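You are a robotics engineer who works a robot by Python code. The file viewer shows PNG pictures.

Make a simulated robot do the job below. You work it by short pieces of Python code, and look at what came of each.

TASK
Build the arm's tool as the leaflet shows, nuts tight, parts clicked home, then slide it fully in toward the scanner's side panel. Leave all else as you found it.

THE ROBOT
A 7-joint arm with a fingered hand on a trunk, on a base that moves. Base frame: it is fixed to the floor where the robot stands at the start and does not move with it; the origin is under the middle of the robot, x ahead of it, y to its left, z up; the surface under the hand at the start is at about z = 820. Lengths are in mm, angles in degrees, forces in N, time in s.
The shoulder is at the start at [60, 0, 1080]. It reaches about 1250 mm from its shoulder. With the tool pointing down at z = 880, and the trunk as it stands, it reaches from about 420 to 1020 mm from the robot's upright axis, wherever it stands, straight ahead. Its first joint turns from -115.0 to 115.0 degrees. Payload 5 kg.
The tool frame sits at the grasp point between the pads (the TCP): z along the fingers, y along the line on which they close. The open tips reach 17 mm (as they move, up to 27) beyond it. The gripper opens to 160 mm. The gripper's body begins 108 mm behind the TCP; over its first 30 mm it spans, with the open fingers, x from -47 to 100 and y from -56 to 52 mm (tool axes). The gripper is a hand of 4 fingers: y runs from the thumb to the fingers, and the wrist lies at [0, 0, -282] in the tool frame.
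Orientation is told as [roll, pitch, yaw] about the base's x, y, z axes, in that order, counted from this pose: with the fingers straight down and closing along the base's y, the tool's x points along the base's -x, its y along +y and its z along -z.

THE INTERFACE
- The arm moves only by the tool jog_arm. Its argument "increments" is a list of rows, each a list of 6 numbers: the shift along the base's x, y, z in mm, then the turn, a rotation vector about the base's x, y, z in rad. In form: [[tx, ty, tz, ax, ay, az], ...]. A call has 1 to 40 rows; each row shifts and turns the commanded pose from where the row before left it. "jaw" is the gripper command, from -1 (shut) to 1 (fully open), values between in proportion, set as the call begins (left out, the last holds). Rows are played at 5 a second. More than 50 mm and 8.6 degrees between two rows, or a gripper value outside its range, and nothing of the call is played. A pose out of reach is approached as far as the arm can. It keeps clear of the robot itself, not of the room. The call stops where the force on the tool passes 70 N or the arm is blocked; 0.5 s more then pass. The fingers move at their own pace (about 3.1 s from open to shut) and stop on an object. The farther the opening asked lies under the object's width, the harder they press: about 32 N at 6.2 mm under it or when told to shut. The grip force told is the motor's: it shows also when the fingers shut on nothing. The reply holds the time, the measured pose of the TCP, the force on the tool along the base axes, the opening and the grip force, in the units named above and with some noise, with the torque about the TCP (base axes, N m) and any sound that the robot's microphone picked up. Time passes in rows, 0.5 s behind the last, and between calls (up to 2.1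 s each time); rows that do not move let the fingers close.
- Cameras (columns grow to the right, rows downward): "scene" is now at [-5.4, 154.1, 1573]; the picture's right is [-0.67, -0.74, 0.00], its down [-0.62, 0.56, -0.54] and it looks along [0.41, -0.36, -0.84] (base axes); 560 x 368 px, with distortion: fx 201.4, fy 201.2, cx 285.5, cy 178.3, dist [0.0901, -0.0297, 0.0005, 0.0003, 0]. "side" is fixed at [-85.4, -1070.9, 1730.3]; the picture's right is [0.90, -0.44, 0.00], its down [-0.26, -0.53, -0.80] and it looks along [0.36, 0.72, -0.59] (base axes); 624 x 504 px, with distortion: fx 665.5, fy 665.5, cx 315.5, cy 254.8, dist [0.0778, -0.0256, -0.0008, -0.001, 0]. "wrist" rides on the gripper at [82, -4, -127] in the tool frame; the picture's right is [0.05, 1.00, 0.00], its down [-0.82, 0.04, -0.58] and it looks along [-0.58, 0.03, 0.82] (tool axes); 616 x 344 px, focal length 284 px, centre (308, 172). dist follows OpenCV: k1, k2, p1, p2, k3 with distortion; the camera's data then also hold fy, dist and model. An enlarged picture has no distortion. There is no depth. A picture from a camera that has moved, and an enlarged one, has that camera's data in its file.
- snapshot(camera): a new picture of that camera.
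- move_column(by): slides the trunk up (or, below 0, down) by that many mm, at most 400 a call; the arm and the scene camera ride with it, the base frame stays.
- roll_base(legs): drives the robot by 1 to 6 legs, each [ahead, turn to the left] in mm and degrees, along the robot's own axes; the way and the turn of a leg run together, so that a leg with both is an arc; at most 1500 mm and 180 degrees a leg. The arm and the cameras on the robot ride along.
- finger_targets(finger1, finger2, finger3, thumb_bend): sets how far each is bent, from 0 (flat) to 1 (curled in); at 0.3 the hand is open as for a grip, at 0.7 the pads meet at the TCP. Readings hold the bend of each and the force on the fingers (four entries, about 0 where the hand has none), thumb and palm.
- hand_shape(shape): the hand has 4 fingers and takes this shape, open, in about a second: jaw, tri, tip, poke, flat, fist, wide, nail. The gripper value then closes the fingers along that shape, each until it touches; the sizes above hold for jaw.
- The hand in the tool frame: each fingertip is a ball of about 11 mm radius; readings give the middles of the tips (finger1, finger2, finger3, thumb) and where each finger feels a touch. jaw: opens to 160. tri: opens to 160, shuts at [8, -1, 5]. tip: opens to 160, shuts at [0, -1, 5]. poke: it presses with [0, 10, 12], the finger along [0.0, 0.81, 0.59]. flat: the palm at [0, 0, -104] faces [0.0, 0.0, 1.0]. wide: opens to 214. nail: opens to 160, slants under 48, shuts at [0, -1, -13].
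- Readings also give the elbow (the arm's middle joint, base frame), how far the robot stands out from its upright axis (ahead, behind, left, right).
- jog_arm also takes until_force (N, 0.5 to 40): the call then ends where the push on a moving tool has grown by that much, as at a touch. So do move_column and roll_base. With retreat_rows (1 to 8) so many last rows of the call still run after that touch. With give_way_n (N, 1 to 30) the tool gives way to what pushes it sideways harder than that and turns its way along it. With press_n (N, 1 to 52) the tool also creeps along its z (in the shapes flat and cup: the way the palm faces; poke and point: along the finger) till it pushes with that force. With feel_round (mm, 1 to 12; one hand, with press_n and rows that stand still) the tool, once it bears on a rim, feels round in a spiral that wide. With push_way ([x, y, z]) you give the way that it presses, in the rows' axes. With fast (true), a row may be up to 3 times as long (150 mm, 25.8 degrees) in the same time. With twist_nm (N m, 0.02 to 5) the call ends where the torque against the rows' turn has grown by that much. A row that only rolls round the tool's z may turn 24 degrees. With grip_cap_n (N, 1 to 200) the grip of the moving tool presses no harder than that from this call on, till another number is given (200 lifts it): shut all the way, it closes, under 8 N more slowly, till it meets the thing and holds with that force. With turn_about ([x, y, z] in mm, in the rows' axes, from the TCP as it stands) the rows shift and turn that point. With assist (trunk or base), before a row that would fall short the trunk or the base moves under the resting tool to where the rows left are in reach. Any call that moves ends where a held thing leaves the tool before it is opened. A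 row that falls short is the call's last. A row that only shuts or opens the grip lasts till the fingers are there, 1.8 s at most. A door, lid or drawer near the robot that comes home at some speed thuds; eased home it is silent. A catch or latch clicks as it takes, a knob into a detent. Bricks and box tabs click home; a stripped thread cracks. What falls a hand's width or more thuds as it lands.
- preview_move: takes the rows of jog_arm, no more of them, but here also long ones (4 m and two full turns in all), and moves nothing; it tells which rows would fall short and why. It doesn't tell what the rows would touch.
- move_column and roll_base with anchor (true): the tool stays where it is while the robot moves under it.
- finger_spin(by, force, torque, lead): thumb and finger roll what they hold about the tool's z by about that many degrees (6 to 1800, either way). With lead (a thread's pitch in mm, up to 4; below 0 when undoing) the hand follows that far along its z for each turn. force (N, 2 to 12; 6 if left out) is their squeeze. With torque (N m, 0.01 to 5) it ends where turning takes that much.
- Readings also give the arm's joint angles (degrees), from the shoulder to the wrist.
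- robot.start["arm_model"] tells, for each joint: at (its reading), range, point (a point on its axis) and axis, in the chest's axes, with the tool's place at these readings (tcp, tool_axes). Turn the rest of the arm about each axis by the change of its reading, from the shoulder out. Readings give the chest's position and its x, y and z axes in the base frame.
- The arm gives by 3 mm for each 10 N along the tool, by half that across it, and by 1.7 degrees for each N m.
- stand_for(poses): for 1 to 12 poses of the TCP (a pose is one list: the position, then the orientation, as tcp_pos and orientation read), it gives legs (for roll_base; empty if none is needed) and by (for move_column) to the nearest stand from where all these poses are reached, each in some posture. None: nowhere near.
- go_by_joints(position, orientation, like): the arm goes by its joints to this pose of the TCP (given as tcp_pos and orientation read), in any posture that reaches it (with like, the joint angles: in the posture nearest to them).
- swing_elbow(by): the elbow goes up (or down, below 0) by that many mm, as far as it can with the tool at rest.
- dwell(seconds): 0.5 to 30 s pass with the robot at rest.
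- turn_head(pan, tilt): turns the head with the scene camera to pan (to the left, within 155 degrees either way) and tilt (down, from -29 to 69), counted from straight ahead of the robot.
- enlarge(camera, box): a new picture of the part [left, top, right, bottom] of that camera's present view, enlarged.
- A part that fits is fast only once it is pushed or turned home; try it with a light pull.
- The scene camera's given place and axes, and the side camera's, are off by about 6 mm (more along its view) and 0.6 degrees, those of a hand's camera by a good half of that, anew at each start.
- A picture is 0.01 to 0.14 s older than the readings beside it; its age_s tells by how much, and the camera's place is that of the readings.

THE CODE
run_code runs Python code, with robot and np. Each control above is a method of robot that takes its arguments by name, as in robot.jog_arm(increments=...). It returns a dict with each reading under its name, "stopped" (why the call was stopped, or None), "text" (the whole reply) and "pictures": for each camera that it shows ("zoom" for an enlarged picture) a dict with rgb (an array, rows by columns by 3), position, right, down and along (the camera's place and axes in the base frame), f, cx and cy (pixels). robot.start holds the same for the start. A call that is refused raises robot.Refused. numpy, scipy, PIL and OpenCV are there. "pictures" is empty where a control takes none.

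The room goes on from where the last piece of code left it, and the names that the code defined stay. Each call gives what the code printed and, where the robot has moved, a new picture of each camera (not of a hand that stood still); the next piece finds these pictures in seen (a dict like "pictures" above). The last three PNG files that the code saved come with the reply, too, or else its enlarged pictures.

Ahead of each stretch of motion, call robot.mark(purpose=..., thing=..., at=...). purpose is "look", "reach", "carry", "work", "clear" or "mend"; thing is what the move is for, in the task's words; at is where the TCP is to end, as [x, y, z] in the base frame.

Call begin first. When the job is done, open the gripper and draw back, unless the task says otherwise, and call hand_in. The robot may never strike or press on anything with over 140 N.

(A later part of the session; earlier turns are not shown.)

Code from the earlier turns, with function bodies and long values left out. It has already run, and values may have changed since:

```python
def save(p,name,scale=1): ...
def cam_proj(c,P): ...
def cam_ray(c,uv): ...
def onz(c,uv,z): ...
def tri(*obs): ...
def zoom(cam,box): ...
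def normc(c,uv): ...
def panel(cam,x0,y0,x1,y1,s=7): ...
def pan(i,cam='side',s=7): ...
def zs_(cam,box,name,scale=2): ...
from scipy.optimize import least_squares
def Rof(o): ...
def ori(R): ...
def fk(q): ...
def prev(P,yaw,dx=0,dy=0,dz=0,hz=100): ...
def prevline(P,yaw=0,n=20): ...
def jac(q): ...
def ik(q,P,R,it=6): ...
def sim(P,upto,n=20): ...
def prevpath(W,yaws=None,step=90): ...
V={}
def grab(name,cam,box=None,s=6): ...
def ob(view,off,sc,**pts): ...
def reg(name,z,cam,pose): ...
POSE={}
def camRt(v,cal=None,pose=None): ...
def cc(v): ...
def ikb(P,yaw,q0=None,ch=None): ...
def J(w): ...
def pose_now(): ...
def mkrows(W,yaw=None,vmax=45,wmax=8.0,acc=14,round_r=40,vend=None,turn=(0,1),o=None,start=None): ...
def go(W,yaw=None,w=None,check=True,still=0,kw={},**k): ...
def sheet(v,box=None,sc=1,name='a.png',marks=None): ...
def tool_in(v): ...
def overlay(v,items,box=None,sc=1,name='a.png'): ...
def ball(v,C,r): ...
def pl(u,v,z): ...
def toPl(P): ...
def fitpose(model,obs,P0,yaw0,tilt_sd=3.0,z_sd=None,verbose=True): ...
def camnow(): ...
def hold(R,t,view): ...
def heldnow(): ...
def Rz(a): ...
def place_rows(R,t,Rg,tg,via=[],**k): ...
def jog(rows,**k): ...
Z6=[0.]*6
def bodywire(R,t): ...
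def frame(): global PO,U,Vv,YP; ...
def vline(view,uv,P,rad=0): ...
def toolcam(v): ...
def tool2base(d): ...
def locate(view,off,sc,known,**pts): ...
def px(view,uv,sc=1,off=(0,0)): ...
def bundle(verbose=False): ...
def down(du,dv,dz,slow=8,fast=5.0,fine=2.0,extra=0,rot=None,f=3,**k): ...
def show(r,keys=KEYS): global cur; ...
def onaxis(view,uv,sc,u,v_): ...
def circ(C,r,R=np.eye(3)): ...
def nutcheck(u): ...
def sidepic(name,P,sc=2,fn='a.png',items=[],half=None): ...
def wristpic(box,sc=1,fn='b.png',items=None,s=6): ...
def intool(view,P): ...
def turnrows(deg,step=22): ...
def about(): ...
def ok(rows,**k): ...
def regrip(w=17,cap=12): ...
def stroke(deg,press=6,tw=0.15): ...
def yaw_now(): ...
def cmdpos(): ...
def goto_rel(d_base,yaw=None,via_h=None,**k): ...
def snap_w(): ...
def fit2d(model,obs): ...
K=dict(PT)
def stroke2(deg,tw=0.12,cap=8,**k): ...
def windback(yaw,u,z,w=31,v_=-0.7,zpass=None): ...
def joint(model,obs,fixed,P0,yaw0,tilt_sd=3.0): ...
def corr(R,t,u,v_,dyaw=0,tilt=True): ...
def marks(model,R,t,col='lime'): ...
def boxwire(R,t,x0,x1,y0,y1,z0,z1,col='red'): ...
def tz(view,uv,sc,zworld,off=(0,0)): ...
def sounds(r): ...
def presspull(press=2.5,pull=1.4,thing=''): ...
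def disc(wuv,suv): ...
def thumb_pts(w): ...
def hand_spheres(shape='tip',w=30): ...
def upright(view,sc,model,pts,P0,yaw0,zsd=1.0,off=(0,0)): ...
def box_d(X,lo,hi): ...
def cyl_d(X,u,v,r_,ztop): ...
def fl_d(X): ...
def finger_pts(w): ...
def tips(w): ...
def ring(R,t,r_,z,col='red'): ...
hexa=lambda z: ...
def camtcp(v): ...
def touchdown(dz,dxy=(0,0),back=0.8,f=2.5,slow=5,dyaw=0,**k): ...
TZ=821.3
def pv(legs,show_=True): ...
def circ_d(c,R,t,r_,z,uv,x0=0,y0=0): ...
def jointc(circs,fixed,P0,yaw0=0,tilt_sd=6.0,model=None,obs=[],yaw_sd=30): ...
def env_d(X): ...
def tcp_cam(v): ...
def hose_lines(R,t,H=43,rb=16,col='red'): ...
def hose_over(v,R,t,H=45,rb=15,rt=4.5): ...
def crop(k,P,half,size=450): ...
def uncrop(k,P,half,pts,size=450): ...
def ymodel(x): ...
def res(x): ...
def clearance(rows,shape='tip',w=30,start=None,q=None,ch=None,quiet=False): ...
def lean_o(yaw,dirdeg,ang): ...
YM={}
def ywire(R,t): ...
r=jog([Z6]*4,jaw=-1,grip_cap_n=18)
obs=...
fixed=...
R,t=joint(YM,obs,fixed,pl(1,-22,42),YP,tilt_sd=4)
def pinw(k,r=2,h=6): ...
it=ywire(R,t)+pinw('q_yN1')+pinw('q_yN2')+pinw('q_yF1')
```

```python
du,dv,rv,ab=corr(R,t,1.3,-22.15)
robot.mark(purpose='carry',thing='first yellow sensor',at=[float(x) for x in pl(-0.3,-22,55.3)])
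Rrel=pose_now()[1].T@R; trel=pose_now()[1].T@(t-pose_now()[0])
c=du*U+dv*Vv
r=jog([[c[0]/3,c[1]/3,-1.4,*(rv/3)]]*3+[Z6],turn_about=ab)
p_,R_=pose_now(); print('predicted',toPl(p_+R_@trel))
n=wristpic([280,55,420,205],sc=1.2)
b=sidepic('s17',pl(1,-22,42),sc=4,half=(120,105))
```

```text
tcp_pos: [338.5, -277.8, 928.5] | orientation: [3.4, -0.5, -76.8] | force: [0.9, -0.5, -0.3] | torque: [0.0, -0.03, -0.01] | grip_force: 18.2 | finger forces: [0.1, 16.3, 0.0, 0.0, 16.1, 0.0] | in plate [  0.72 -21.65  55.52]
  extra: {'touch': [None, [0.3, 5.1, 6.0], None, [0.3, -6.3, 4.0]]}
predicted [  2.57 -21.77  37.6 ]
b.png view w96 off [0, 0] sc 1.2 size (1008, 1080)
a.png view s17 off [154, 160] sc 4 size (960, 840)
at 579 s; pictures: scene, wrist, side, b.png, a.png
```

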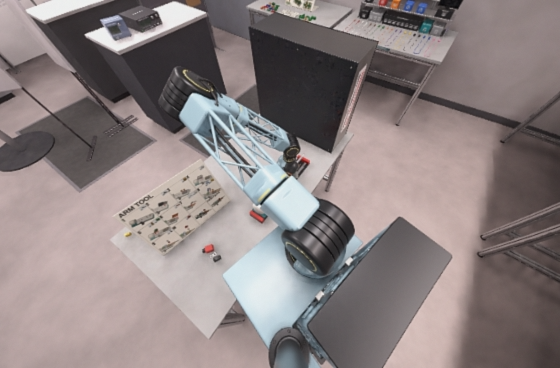

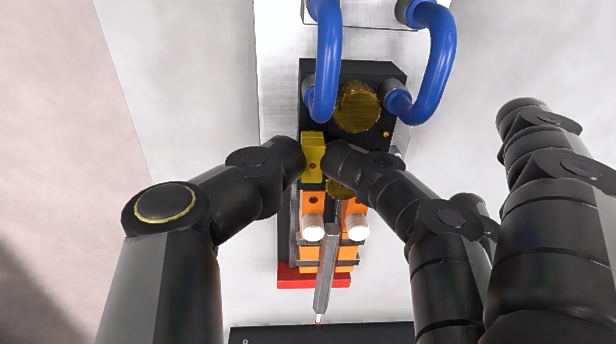

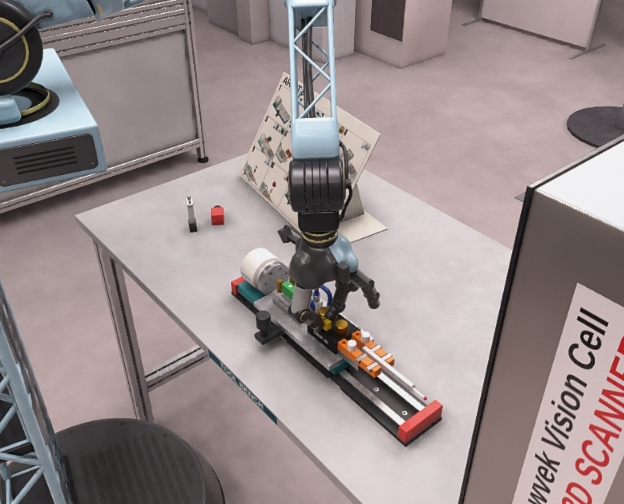

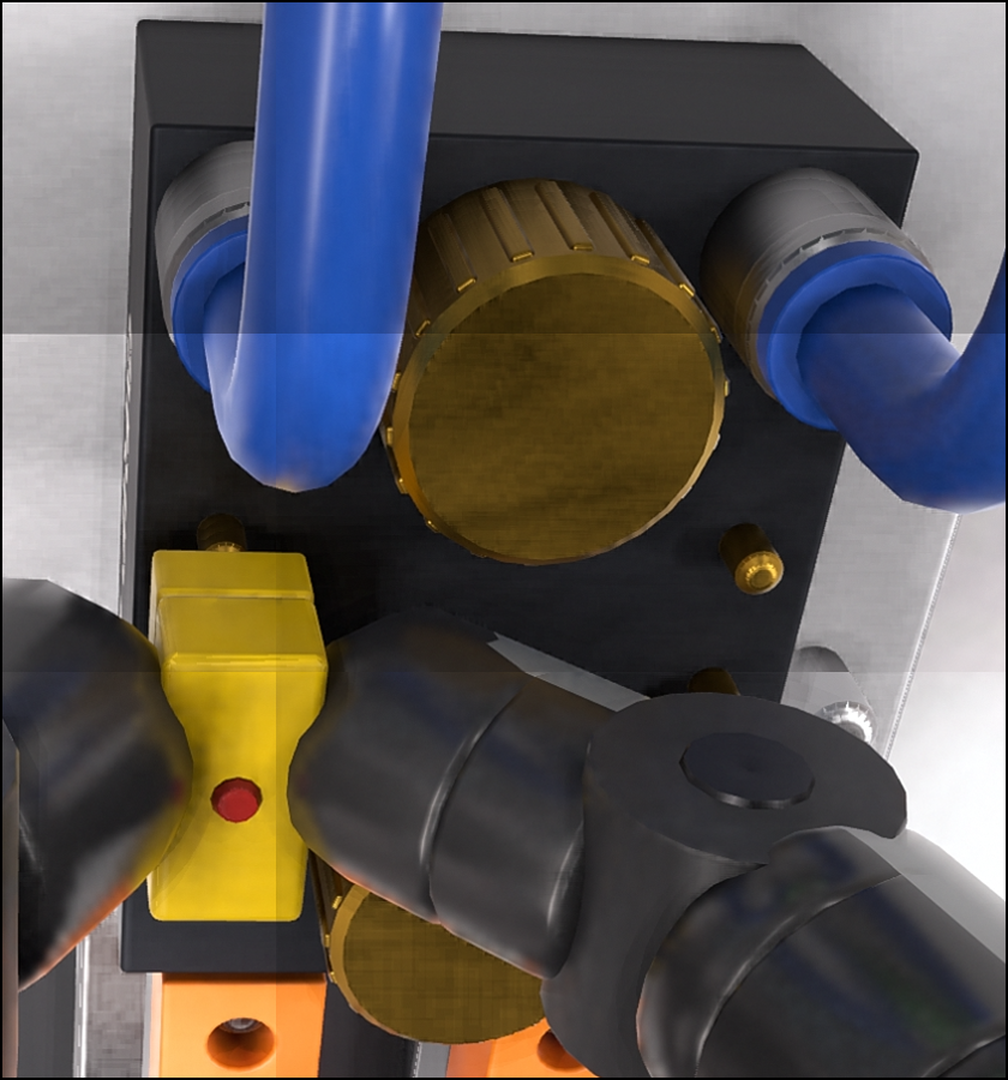

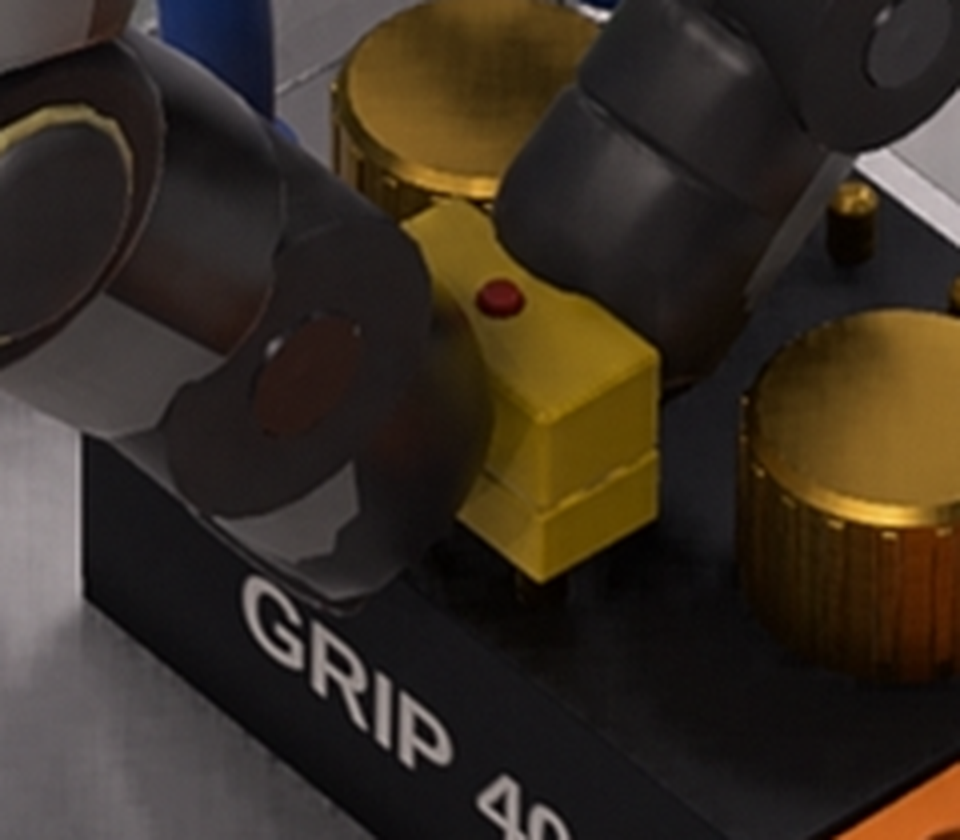

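```python
obs=[('w96',(0,0),1.2,{'brN':(154,552),'brF':(305,555),'trN':(163,662),'trF':(328,665),'tfN':(149,918),'tfF':(301,920),'led':(236,803)}),
('s17',(154,160),4,{'trF':(458,200),'tfN':(544,420),'tfF':(659,355),'bfN':(542,583),'bfF':(657,519),'led':(500,294)})]
fixed=[('w96',(0,0),1.2,{'q_bRN':(138,21),'q_cRN':(153,126),'q_yF1':(760,575),'q_cFN':(122,969)}),('s17',(154,160),4,{'q_yF1':(853,195),'q_bRN':(85,596)})]
R,t=joint(YM,obs,fixed,pl(1,-22,38),YP,tilt_sd=4)
print(corr(R,t,1.3,-22.15))
it=ywire(R,t)+pinw('q_yN1')+pinw('q_yN2')+pinw('q_yF1')
overlay('w96',it,box=[80,380,700,800],sc=1.6,name='b.png')
```

```text
in plate [  3.28 -22.43  38.82] dyaw -0.12 tilt [-0.29  0.14] sd [0.11 0.15 0.13 0.45 0.39 0.31] cam [ 0.33 -0.73 -0.15]
 res {}
(np.float64(-1.9762522385613075), np.float64(0.2846280128650065), array([ 0.01, -0.  ,  0.  ]), [-0.18828499940332222, -2.6681892442704225, -16.70090908025975])
b.png view w96 off [80, 380] sc 1.6 size (992, 672)
at 579 s; pictures: b.png
```

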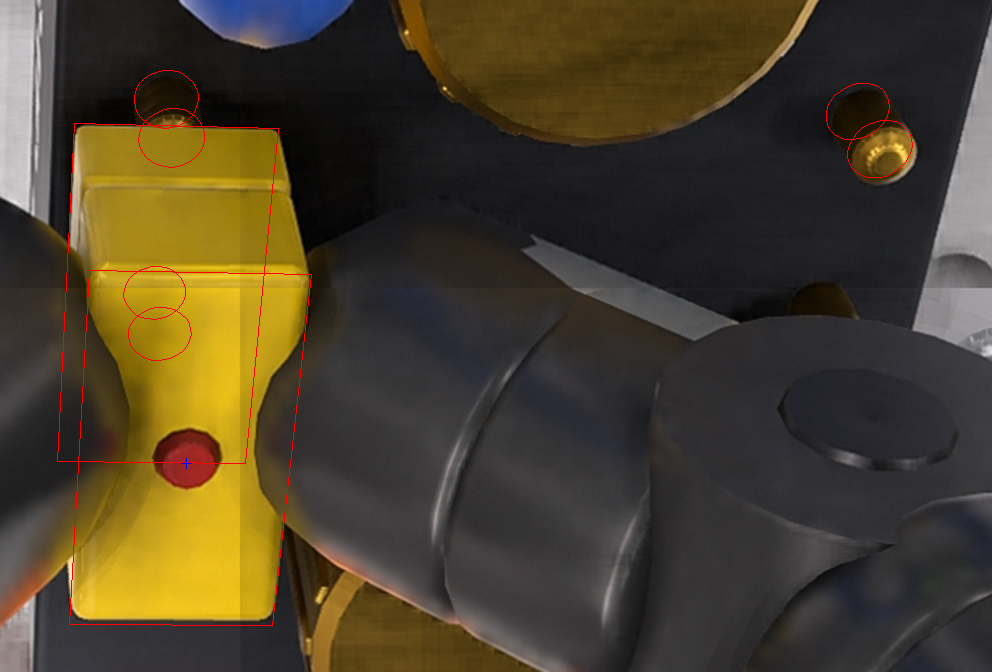

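```python
robot.mark(purpose='work',thing='first yellow sensor',at=[float(x) for x in pl(-1,-21.4,46)])
c=-1.7*U+0.25*Vv
rows=[[c[0],c[1],-0.8,0,0,0],[0,0,-0.8,0,0,0]]+[[0,0,-1.1,0,0,0]]*12
r=jog(rows,until_force=11); print(sounds(r),r['fingertips'])
b=sidepic('s18',pl(1,-22,42),sc=4,half=(120,105))
```

```text
tcp_pos: [337.9, -275.9, 920.6] | orientation: [3.4, -0.5, -76.8] | force: [-1.9, -1.9, 3.2] | torque: [-0.01, 0.01, 0.01] | grip_force: 18.1 | finger forces: [0.1, 17.0, 0.0, 0.0, 19.9, 0.1] | in plate [ -1.27 -21.81  47.62]
STOPPED: stopped in row 14: the force on the tool changed by as much as was asked; the commanded po
  extra: {'touch': [None, [-0.2, 5.5, 5.3], None, [0.8, -7.2, 3.8]], 'heard': 'snap'}
['heard: snap'] [[29.8, 99.7, 2.3], [-0.2, 11.5, 6.5], [-30.5, 95.4, 3.6], [0.2, -16.1, 3.0]]
a.png view s18 off [154, 160] sc 4 size (960, 840)
at 582 s; pictures: scene, wrist, side, a.png
```

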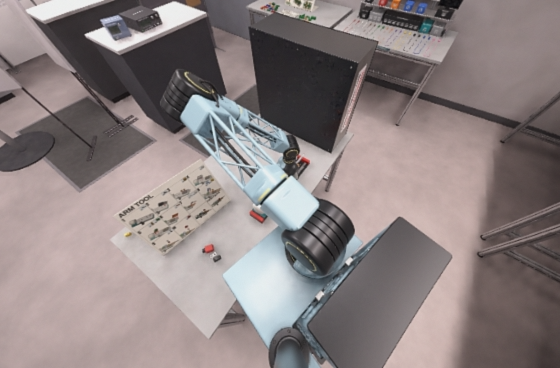

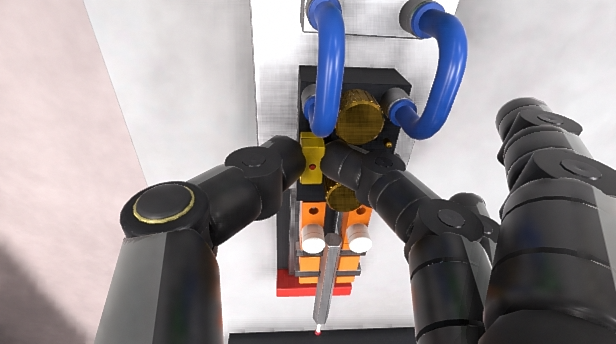

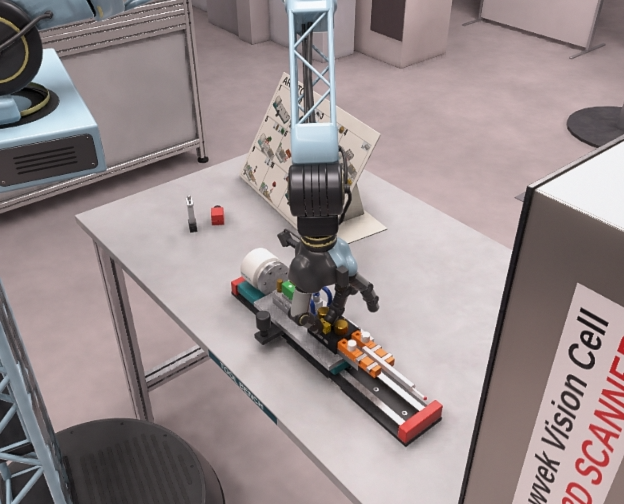

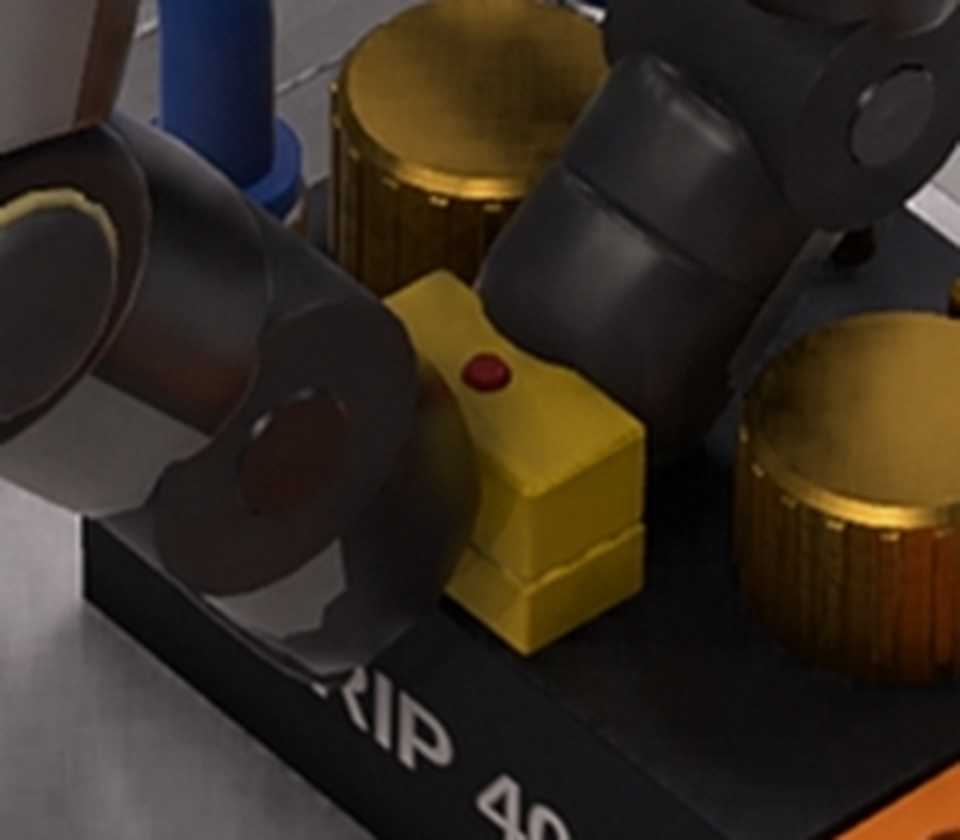

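```python
robot.mark(purpose='work',thing='first yellow sensor (light pull)',at=[float(x) for x in pl(-1,-21.8,49)])
r=jog([[0,0,1.4,0,0,0]]*2+[Z6]*2); print(sounds(r))
b=sidepic('s19',pl(1,-22,42),sc=4,half=(120,105))
```

```text
tcp_pos: [337.0, -277.0, 921.4] | orientation: [3.4, -0.5, -76.8] | force: [-0.9, -1.4, -4.3] | torque: [-0.04, -0.01, -0.04] | grip_force: 18.2 | finger forces: [0.0, 15.6, 0.0, 0.1, 17.2, 0.0] | in plate [ -0.4  -22.93  48.42]
  extra: {'mean force': [-1.71, -1.46, -4.47], 'touch': [None, [-0.6, 4.9, 5.9], None, [0.2, -7.4, 4.3]]}
[]
a.png view s19 off [154, 160] sc 4 size (960, 840)
at 583 s; pictures: scene, wrist, side, a.png
```

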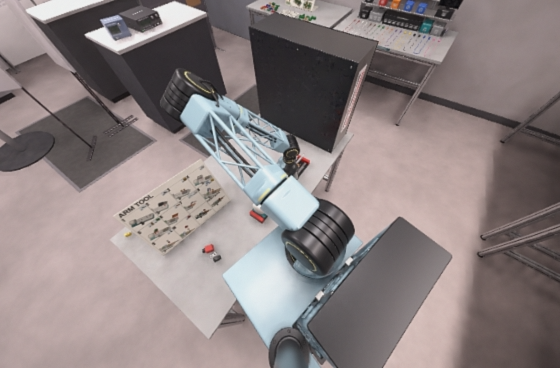

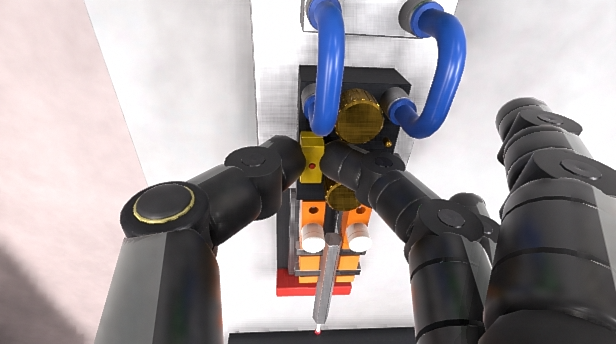

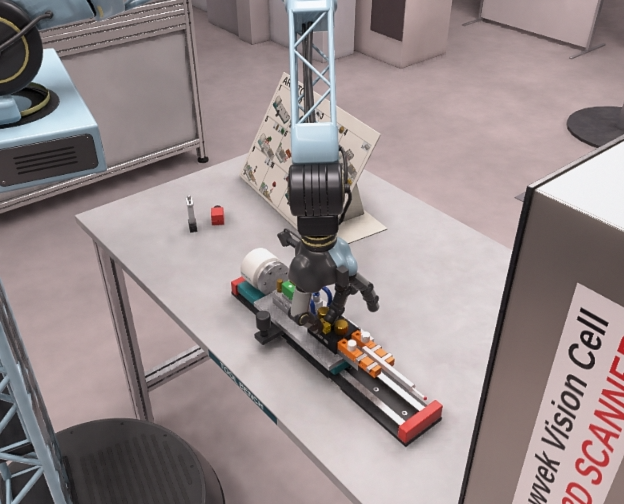

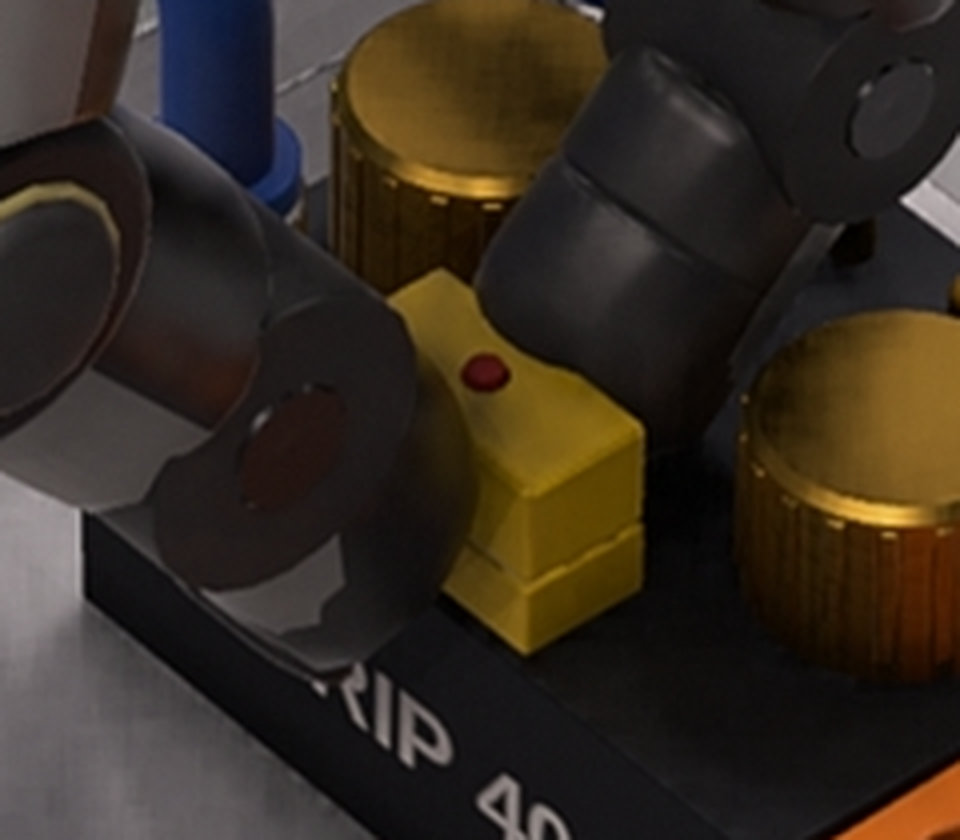

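```python
robot.mark(purpose='clear',thing='first yellow sensor',at=[float(x) for x in pl(0,-15,135)])
r=jog([Z6]*2,jaw=J(15.5)); print(r['fingertips'])
p=np.array(cur['tcp_pos'])
go([p+[0,0,45],pl(0,-15,135)],YP+6,round_r=15,turn=(0.5,1),acc=12)
pre=dict(cur); 
```

```text
tcp_pos: [337.2, -277.1, 921.3] | orientation: [3.4, -0.5, -76.8] | force: [0.4, 0.1, -0.1] | torque: [0.01, 0.01, -0.05] | grip_force: 0.1 | finger forces: [0.0, 0.0, 0.0, 0.0, 0.1, 0.1] | in plate [ -0.26 -22.76  48.32]
  extra: {'mean force': [-0.47, 0.05, 0.19]}
[[30.3, 123.4, -13.3], [0.9, 19.0, 5.9], [-30.2, 122.0, -12.6], [-0.2, -19.5, 2.9]]
tcp_pos: [346.1, -275.6, 1008.2] | orientation: [0.1, 0.0, -71.5] | force: [0.3, -0.1, -0.3] | torque: [-0.02, -0.01, -0.01] | grip_force: 0.0 | finger forces: [0.0, 0.0, 0.0, 0.0, 0.0, 0.0] | in plate [  0.29 -13.75 135.22]
at 587 s; pictures: scene, wrist, side
```

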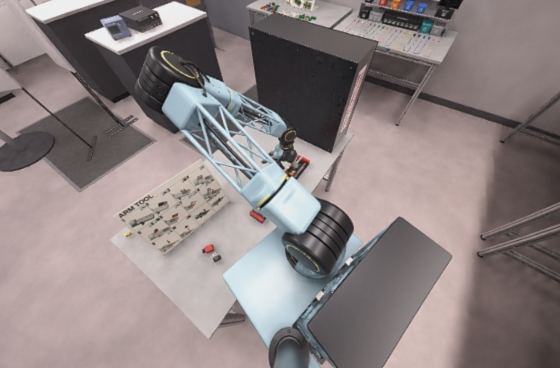

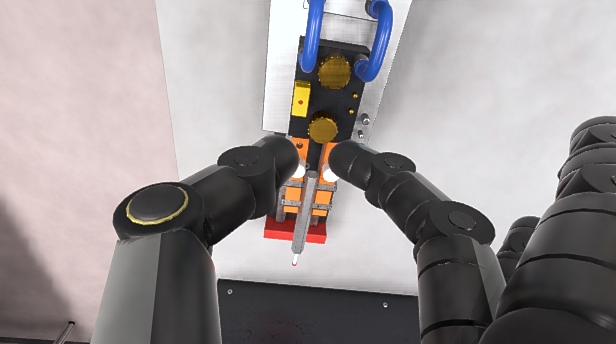

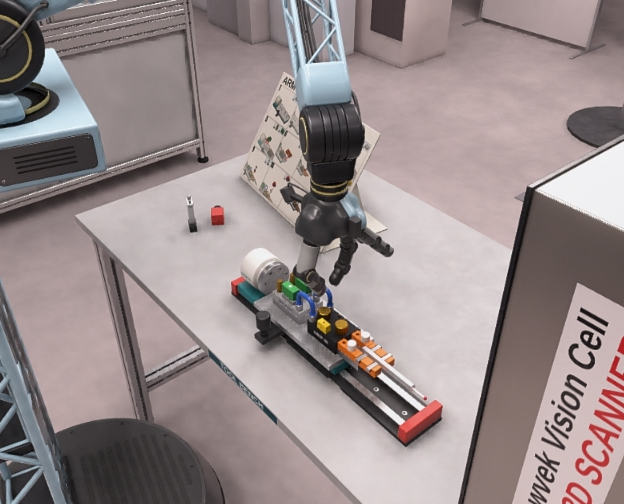

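```python
n=wristpic([260,25,400,165],sc=1.2,fn='a.png',items=lambda n:[(K[k][None],'red') for k in K if k[:2] in('q_','mp')])
v=grab('c5','scene',[95,150,245,270]); v['pose']=None
robot.mark(purpose='reach',thing='second yellow sensor',at=[446.0,-276.0,1008.0])
r=show(robot.roll_base(legs=[[100,0]])); print(r['robot x, y, heading'],r['chest position'],r['chest axes'])
```

```text
a.png view w97 off [0, 0] sc 1.2 size (1008, 1008)
tcp_pos: [444.2, -272.2, 1009.3] | orientation: [0.1, 0.0, -71.4] | force: [0.0, -0.1, 1.3] | torque: [0.0, -0.08, 0.01] | grip_force: 0.1 | finger forces: [0.1, 0.0, 0.0, 0.0, 0.0, 0.0] | in plate [ 19.1   82.59 136.32]
[-33.0, 1.2, -0.2] [-33.9, 0.8, 1407.5] [[1.0, 0.0003, 0.0011], [-0.0003, 1.0, -0.0002], [-0.0011, 0.0002, 1.0]]
at 588 s; pictures: scene, wrist, side, a.png
```

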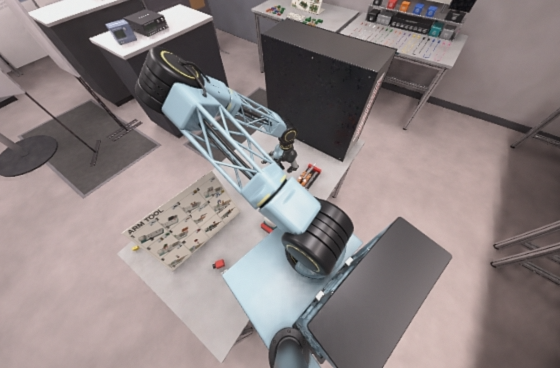

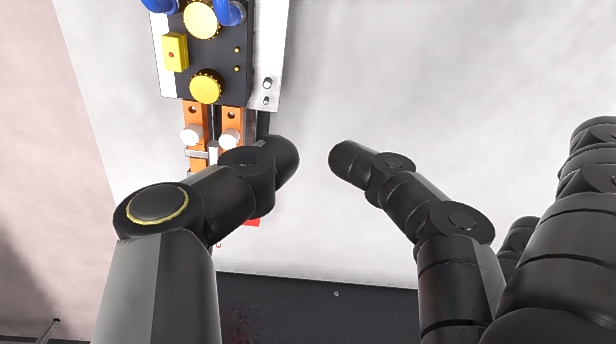

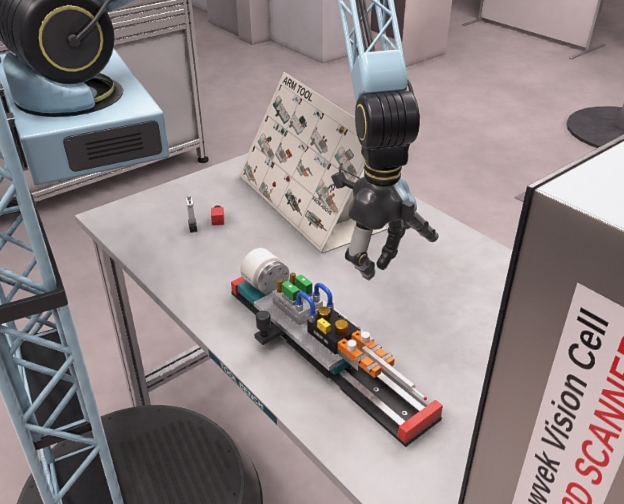

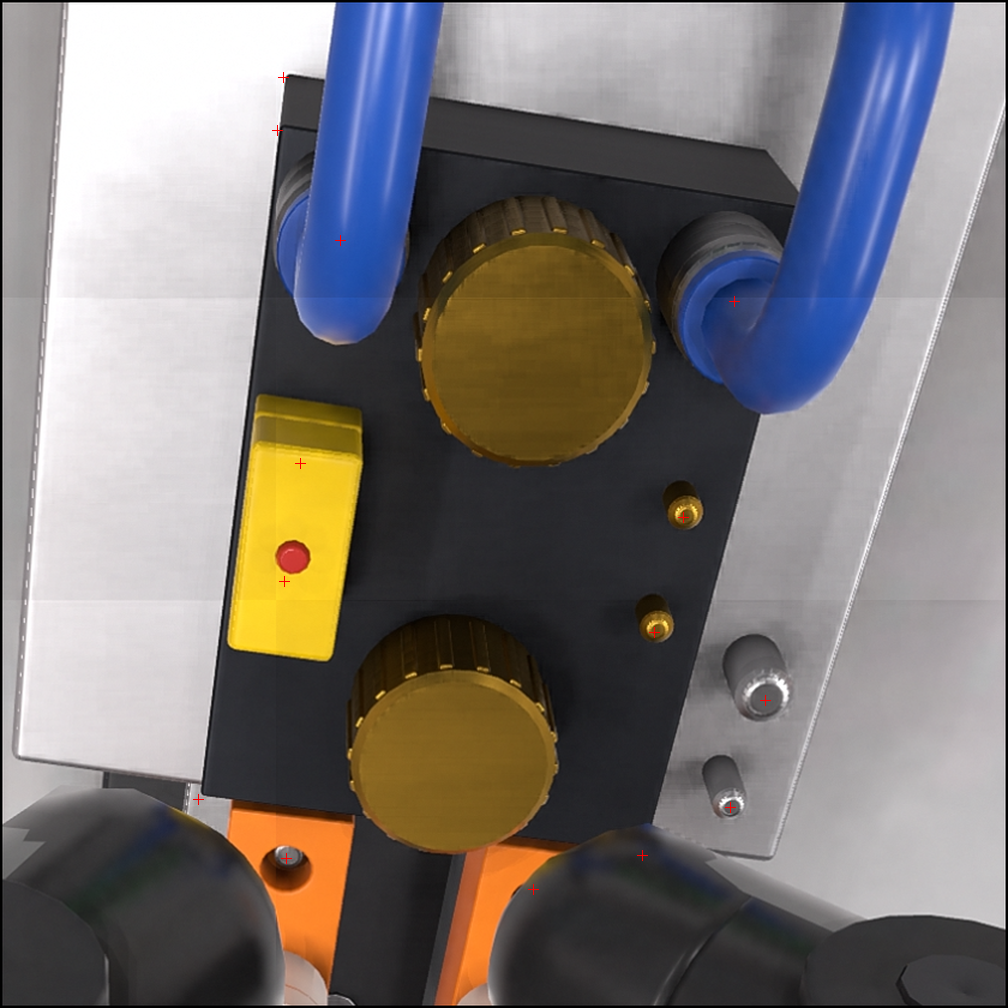

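```python
n=wristpic([150,10,290,135],sc=1.2,fn='a.png',items=lambda n:[(K[k][None],'red') for k in K if k[:2] in('q_','mp','pc')])
```

```text
a.png view w98 off [0, 0] sc 1.2 size (1008, 900)
at 588 s; pictures: a.png
```

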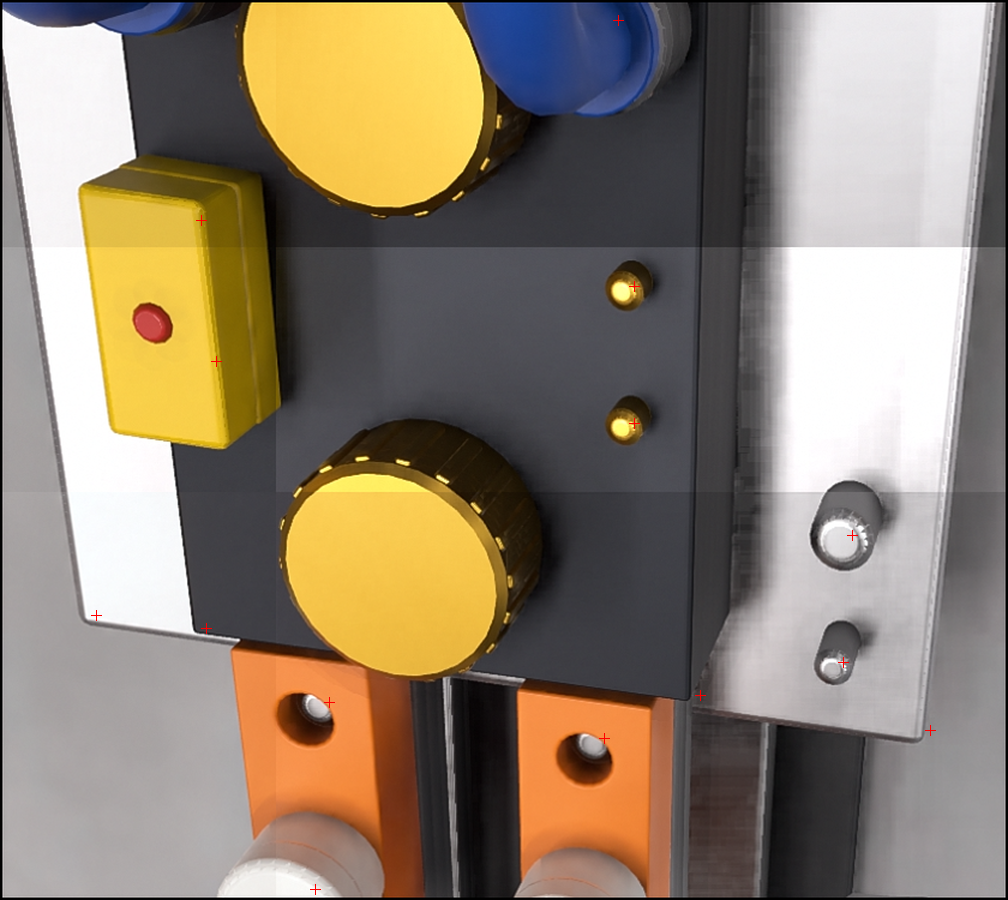

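```python
def locate(view,off,sc,known,sd=(.6,.07),**pts):
    v=V[view]; P=np.array([known[k] for k in pts]); uv=np.array([(off[0]+p[0]/sc,off[1]+p[1]/sc) for p in pts.values()])
    def res(x):
        R,t=camRt(v,None,x); c=dict(position=t,right=R[:,0],down=R[:,1],along=R[:,2],f=v['f'],cx=v['cx'],cy=v['cy'])
        return np.r_[(cam_proj(c,P)-uv).ravel()/1.5,x/np.repeat(sd,3)]
    s=least_squares(res,np.zeros(6)); POSE[v['pose']]=s.x
    print('cam fix',s.x,'res',{k:e.round(1).tolist() for k,e in zip(pts,cam_proj(cc(v),P)-uv)})
A=dict(q_bRN=(287,75),q_cRN=(281,128),q_yF1=(685,513),q_yF2=(656,628),q_cFN=(204,794),mpin1=(765,699),mpin2=(730,805),q_dN=(288,854))
B=dict(q_yF1=(622,291),q_yF2=(622,427),q_cFN=(195,631),q_cFF=(690,698),mpin1=(839,540),mpin2=(831,668),q_dN=(315,707),q_dF=(590,745))
locate('w97',(0,0),1.2,K,**A); locate('w98',(0,0),1.2,K,sd=(2,.1),**B)
A['ledN']=(293,559);B['ledN']=(149,323)
A['nutF']=(452,764);B['nutF']=(390,574)
for k in A:
    if k in B:
        P,e=tri((cc('w97'),np.array(A[k])/1.2),(cc('w98'),np.array(B[k])/1.2)); print(k,toPl(P),e, toPl(K[k]) if k in K else '')
        if k not in K: K[k]=P
DRIFT=-POSE[V['w98']['pose']][:3]; print(DRIFT, DRIFT@U, DRIFT@Vv)
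o=lean_o(71.4,71.4,6); print(o)
Y2G=np.array([677.7,531,839.3])
W=[(470,-60,1130),(600,250,1175),(728,565,1165),(722,552,950),(684,540,872)]
rows=mkrows(W,o[2],o=o[:2],round_r=110,turn=(0,0.65)); print(len(rows)); clearance(rows,'tip',24)
print(robot.preview_move(increments=rows)['text'].split('\n')[0])
```

```text
cam fix [-0.2  -0.19  0.88 -0.02  0.01  0.04] res {'q_bRN': [-0.4, 0.0], 'q_cRN': [-0.6, -0.3], 'q_yF1': [-0.0, 0.8], 'q_yF2': [0.3, 0.6], 'q_cFN': [-2.2, 1.2], 'mpin1': [1.0, -1.9], 'mpin2': [1.4, -0.5], 'q_dN': [0.5, 0.4]}
cam fix [ 1.06  0.69 -0.15  0.06 -0.03  0.08] res {'q_yF1': [-1.3, -0.1], 'q_yF2': [-0.9, 1.1], 'q_cFN': [-1.5, 0.9], 'q_cFF': [-1.8, 1.3], 'mpin1': [1.5, 0.1], 'mpin2': [1.0, -1.3], 'q_dN': [1.9, -0.6], 'q_dF': [1.8, -1.7]}
q_yF1 [-5.97 21.74 35.33] [0.0, 0.0] [-6.04 21.66 35.78]
q_yF2 [ 8.15 21.83 35.19] [0.1, 0.1] [ 8.14 21.8  35.57]
q_cFN [ 41.01 -28.44  29.74] [0.1, 0.1] [ 41.28 -28.74  29.6 ]
mpin1 [25.03 43.86 12.19] [0.1, 0.1] [25.05 44.06 11.7 ]
mpin2 [42.29 43.89 10.32] [0.0, 0.0] [42.   44.03 10.57]
q_dN [ 50.19 -16.5   26.13] [0.1, 0.1] [ 50.32 -16.37  25.8 ]
ledN [  1.15 -22.17  47.85] [0.0, 0.0] 
nutF [23.86 -0.34 46.44] [0.1, 0.1] 
[-1.06 -0.69  0.15] 0.43586956102120217 -1.18710444095926
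[ 0.   6.  71.4]
32
clear {('hand', 'leaflet'): (49, 29), ('hand', 'gusset'): (104, 9), ('arm', 'leaflet'): (77, 31)} q end [ -55.   88.  -37.   48. -138.  -59.   43.] wrist dist 459..926 q7 30..58
every row is in reach
at 588 s; pictures: scene, wrist, side
```

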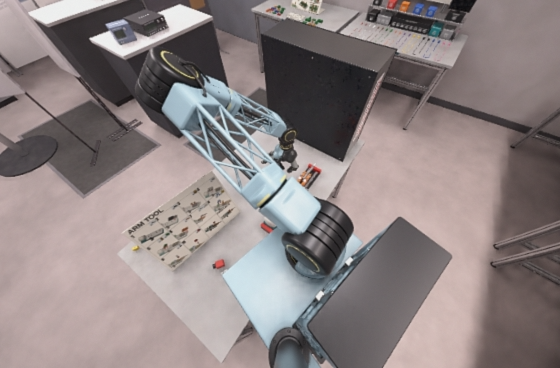

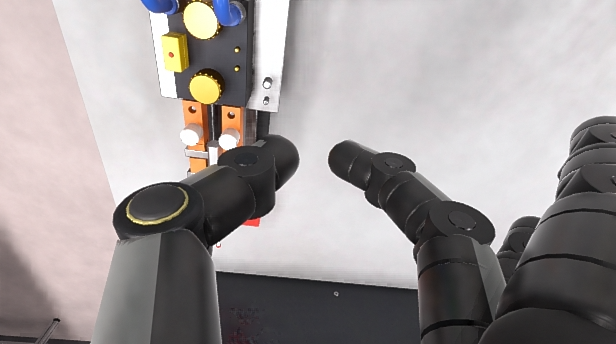

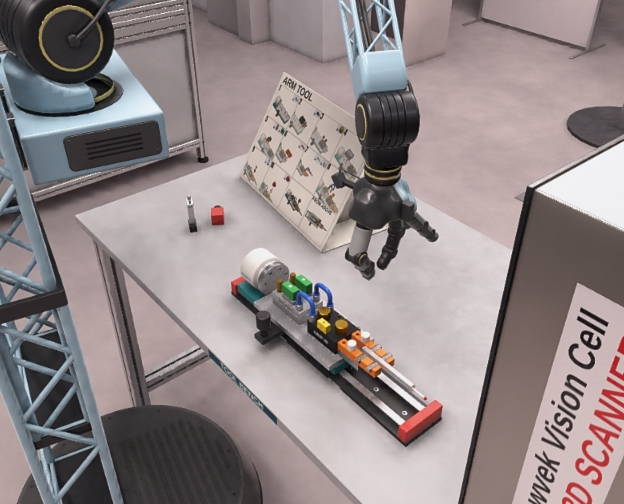

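```python
o=lean_o(71.4,71.4,3.5)
P=np.array([677.7,531,868])+DRIFT*[1,1,0]+Rz(71.4)@[1.2,1,0]
W=[(470,-60,1130),(600,250,1175),(726,565,1165),(718,550,950),P]
rows=mkrows(W,o[2],o=o[:2],round_r=110,turn=(0,0.65))
if clearance(rows,'tip',24)>38:
    robot.mark(purpose='reach',thing='second yellow sensor',at=[float(a) for a in P])
    go(W,o[2],w=24,o=o[:2],round_r=110,turn=(0,0.65)); print(cur['joint angles'],cur['elbow'],cur['chest position'])
```

```text
clear {('hand', 'leaflet'): (44, 29), ('hand', 'gusset'): (98, 31), ('arm', 'leaflet'): (64, 31)} q end [ -56.   86.  -36.   55. -136.  -54.   39.] wrist dist 456..912 q7 28..58
tcp_pos: [678.1, 531.1, 867.1] | orientation: [-0.2, 3.6, 71.2] | force: [-0.5, -0.2, -0.1] | torque: [0.0, -0.04, -0.02] | grip_force: 0.0 | finger forces: [0.0, 0.0, 0.0, 0.1, 0.1, 0.0] | in plate [-710.76  491.62   -5.88]
[-55.8, 86.4, -36.3, 54.3, -135.0, -54.0, 39.0] [333.2, 399.2, 1409.1] [-32.8, -0.4, 1414.4]
at 595 s; pictures: scene, wrist, side
```

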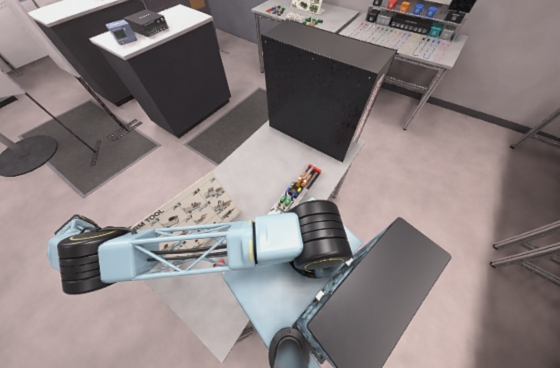

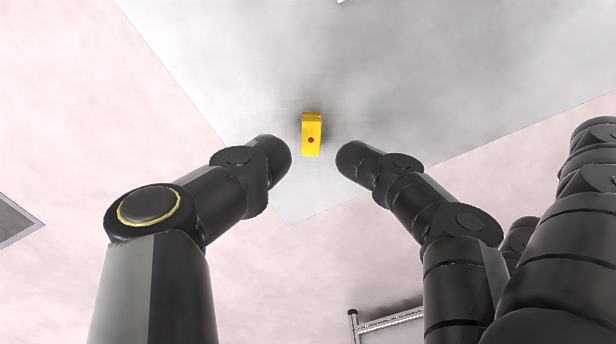

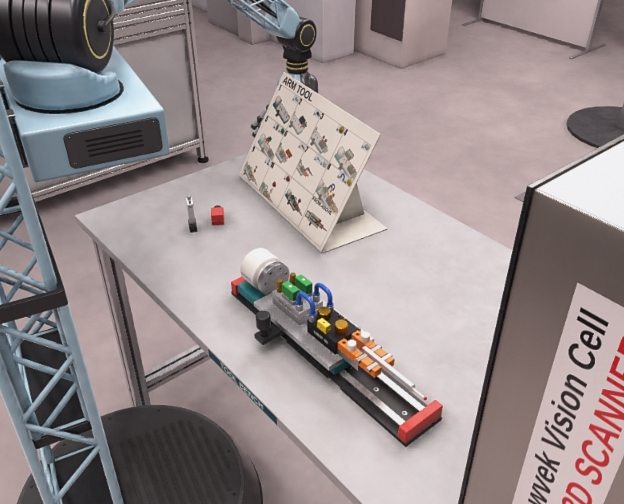

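```python
n=wristpic([280,100,350,165],sc=2)
v=grab('s20','side',[235,10,339,130]); overlay('s20',[],sc=1.2,name='a.png')
```

```text
b.png view w99 off [0, 0] sc 2 size (840, 780)
a.png view s20 off [0, 0] sc 1.2 size (745, 848)
at 595 s; pictures: b.png, a.png
```

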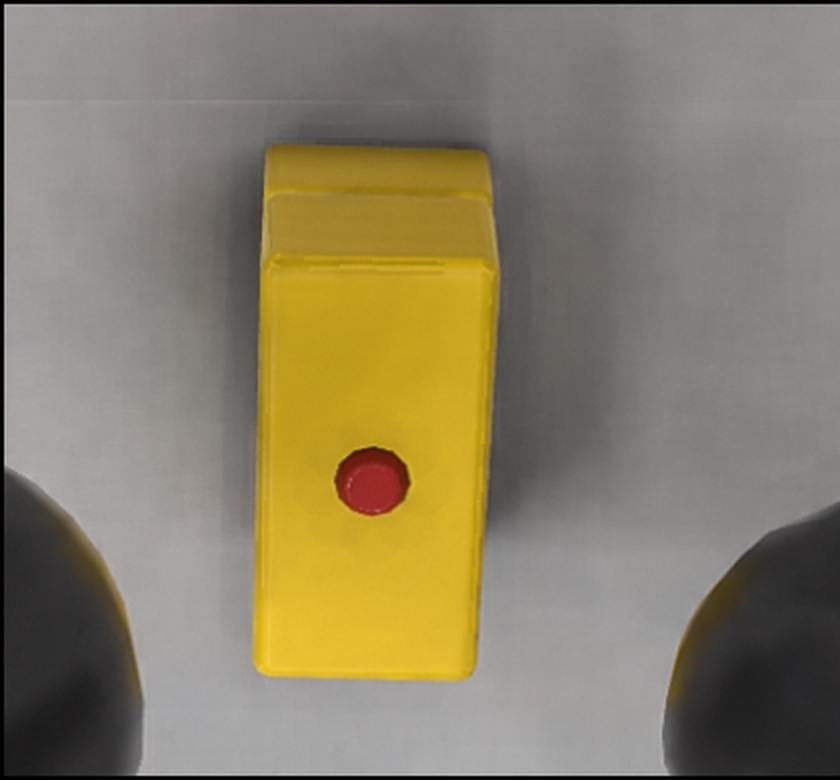

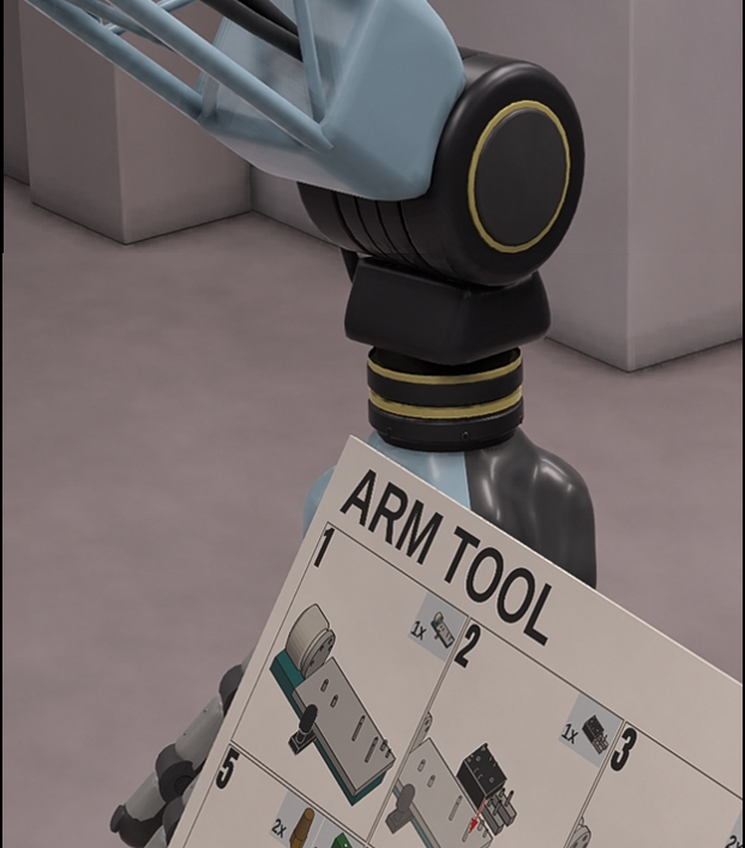

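```python
x=upright('w99',2,YM,{'brN':(267,146),'brF':(488,152),'trN':(264,264),'trF':(495,268),'tfN':(257,675),'tfF':(472,679),'led':(372,485)},[677.7,531,TZ],71.4)
G=x[:3]+Rz(x[3])@[1.3,1.0,0]; p=np.array(cur['tcp_pos']); print(G-p)
robot.mark(purpose='reach',thing='second yellow sensor',at=[float(G[0]),float(G[1]),840.0])
r=touchdown(p[2]-(x[2]+18.3),G[:2]-p[:2],back=0.6,dyaw=x[3]-yaw_now() if abs(x[3]-yaw_now())>0.8 else 0)
print(r['fingertips'],r['gripper_width'])
```

```text
pose [680.53 530.75 820.88  72.86] res [-0.0, -1.0, -1.0, -1.0, 0.0, -1.0, 0.0, 0.0, 0.0, 0.0, 0.0, 1.0, 0.0, 1.0]
[  1.86   1.19 -46.22]
tcp_pos: [679.4, 532.1, 839.6] | orientation: [-0.1, 3.9, 72.9] | force: [0.5, -0.5, 0.0] | torque: [0.0, 0.05, 0.02] | grip_force: 0.1 | finger forces: [0.0, 0.0, 0.1, 0.0, 0.0, 0.1] | in plate [-711.44  493.11  -33.38]
  extra: {'a touch in row 10; it went on from row 12': ''}
[[29.7, 125.1, -15.3], [0.5, 21.9, 5.2], [-30.4, 125.2, -14.5], [-0.3, -24.9, 4.6]] 24.1
at 598 s; pictures: scene, wrist, side
```

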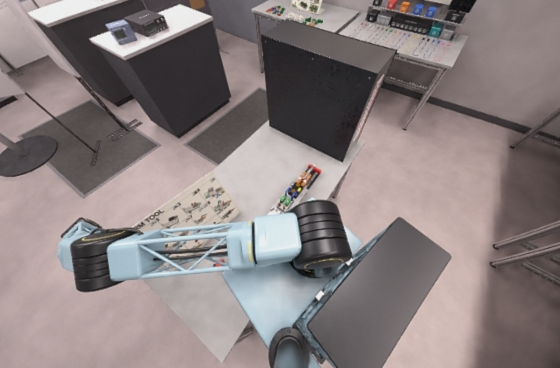

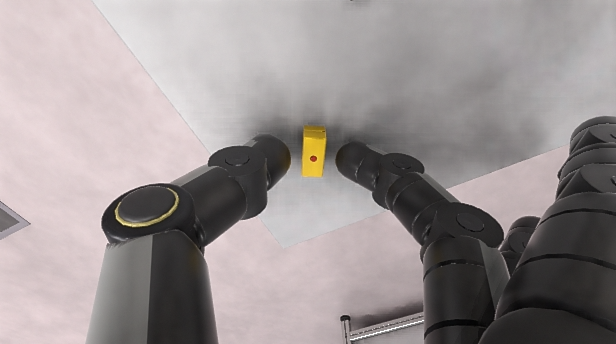

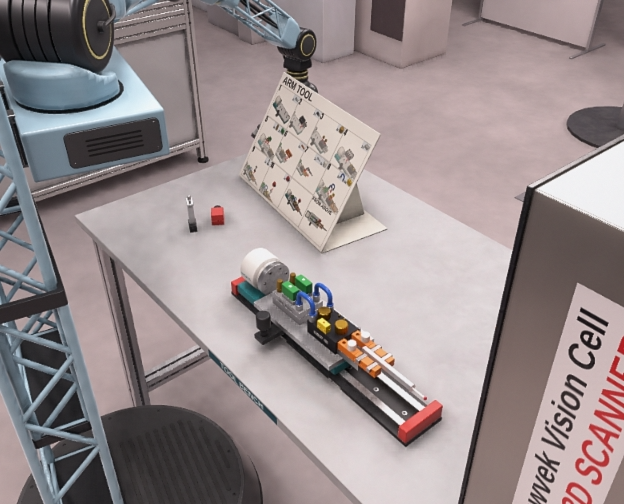

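```python
T=pl(-0.2,21.2,62)+DRIFT*[1,1,0]
W=[(682,534,880),(718,550,950),(726,565,1165),(600,250,1178),(450,-90,1135),pl(0,21.5,125)+DRIFT*[1,1,0],T]
kw=dict(o=[3.3,3.7],round_r=90,turn=(0.3,0.85))
rows=mkrows(W,YP+180,**kw); print(len(rows))
# finger clearance at the seat
for w in (7.2,17):
    C,rad,nf=tips(w); Rt=Rof([3.3,3.7,YP+180]); X=np.array([toPl(a) for a in C@Rt.T+pl(-0.2,21.2,47.6)])
    print(w,'near sensor %.1f'%(box_d(X,(-11,-28.2,29.7),(13.2,-16.2,47))-rad).min(),'nuts',[(cyl_d(X,u_,-0.3,12.4,46.4)-rad).min().round(1) for u_ in (-24,24)],'hose %.1f'%(cyl_d(X,-30.8,20.6,7,79)-rad).min())
ok=clearance(rows,'tip',10)>35
if ok:
    robot.mark(purpose='reach',thing='second yellow sensor',at=[679.4,532.1,839.6])
    r=jog([Z6]*4,jaw=-1,grip_cap_n=18); print(r['gripper_width'],r['fingertips'])
    if 6<r['gripper_width']<14 and r['grip_force']>10:
        robot.mark(purpose='carry',thing='second yellow sensor',at=[float(a) for a in T])
        go(W,YP+180,**kw); print(cur['gripper_width'],cur['fingertips'],cur['joint angles'])
```

```text
32
7.2 near sensor 8.6 nuts [np.float64(1.2), np.float64(1.7)] hose 15.0
17 near sensor 4.6 nuts [np.float64(0.6), np.float64(0.9)] hose 17.0
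clear {('hand', 'leaflet'): (45, 2), ('hand', 'gusset'): (100, 0), ('arm', 'leaflet'): (54, 0)} q end [  32.   53.   -2.  130. -140.    5.  -86.] wrist dist 433..913 q7 -86..40
tcp_pos: [679.5, 532.0, 839.5] | orientation: [-0.1, 3.9, 72.9] | force: [-0.1, 0.0, -0.2] | torque: [-0.03, 0.01, 0.02] | grip_force: 18.6 | finger forces: [0.0, 16.7, 0.1, 0.1, 16.9, 0.0] | in plate [-711.32  493.19  -33.48]
  extra: {'mean force': [0.0, -0.04, 0.11], 'touch': [None, [0.1, 5.2, 6.1], None, [-0.1, -7.4, 3.8]]}
7.9 [[29.8, 98.5, 2.9], [-0.2, 13.1, 5.5], [-30.8, 100.4, 1.1], [0.0, -16.9, 2.5]]
tcp_pos: [378.7, -267.1, 932.7] | orientation: [3.1, 3.3, 103.2] | force: [0.1, 0.1, -1.1] | torque: [0.01, -0.02, 0.04] | grip_force: 18.7 | finger forces: [0.1, 15.6, 0.0, 0.0, 15.7, 0.0] | in plate [-0.64 19.93 59.72]
  extra: {'touch': [None, [-0.1, 5.5, 6.4], None, [0.1, -6.9, 4.2]]}
7.3 [[30.2, 94.3, 5.8], [0.5, 12.0, 6.5], [-29.4, 93.9, 5.5], [0.0, -16.9, 2.5]] [2.1, 61.9, -33.6, 130.5, -75.3, -25.6, -139.3]
at 607 s; pictures: scene, wrist, side
```

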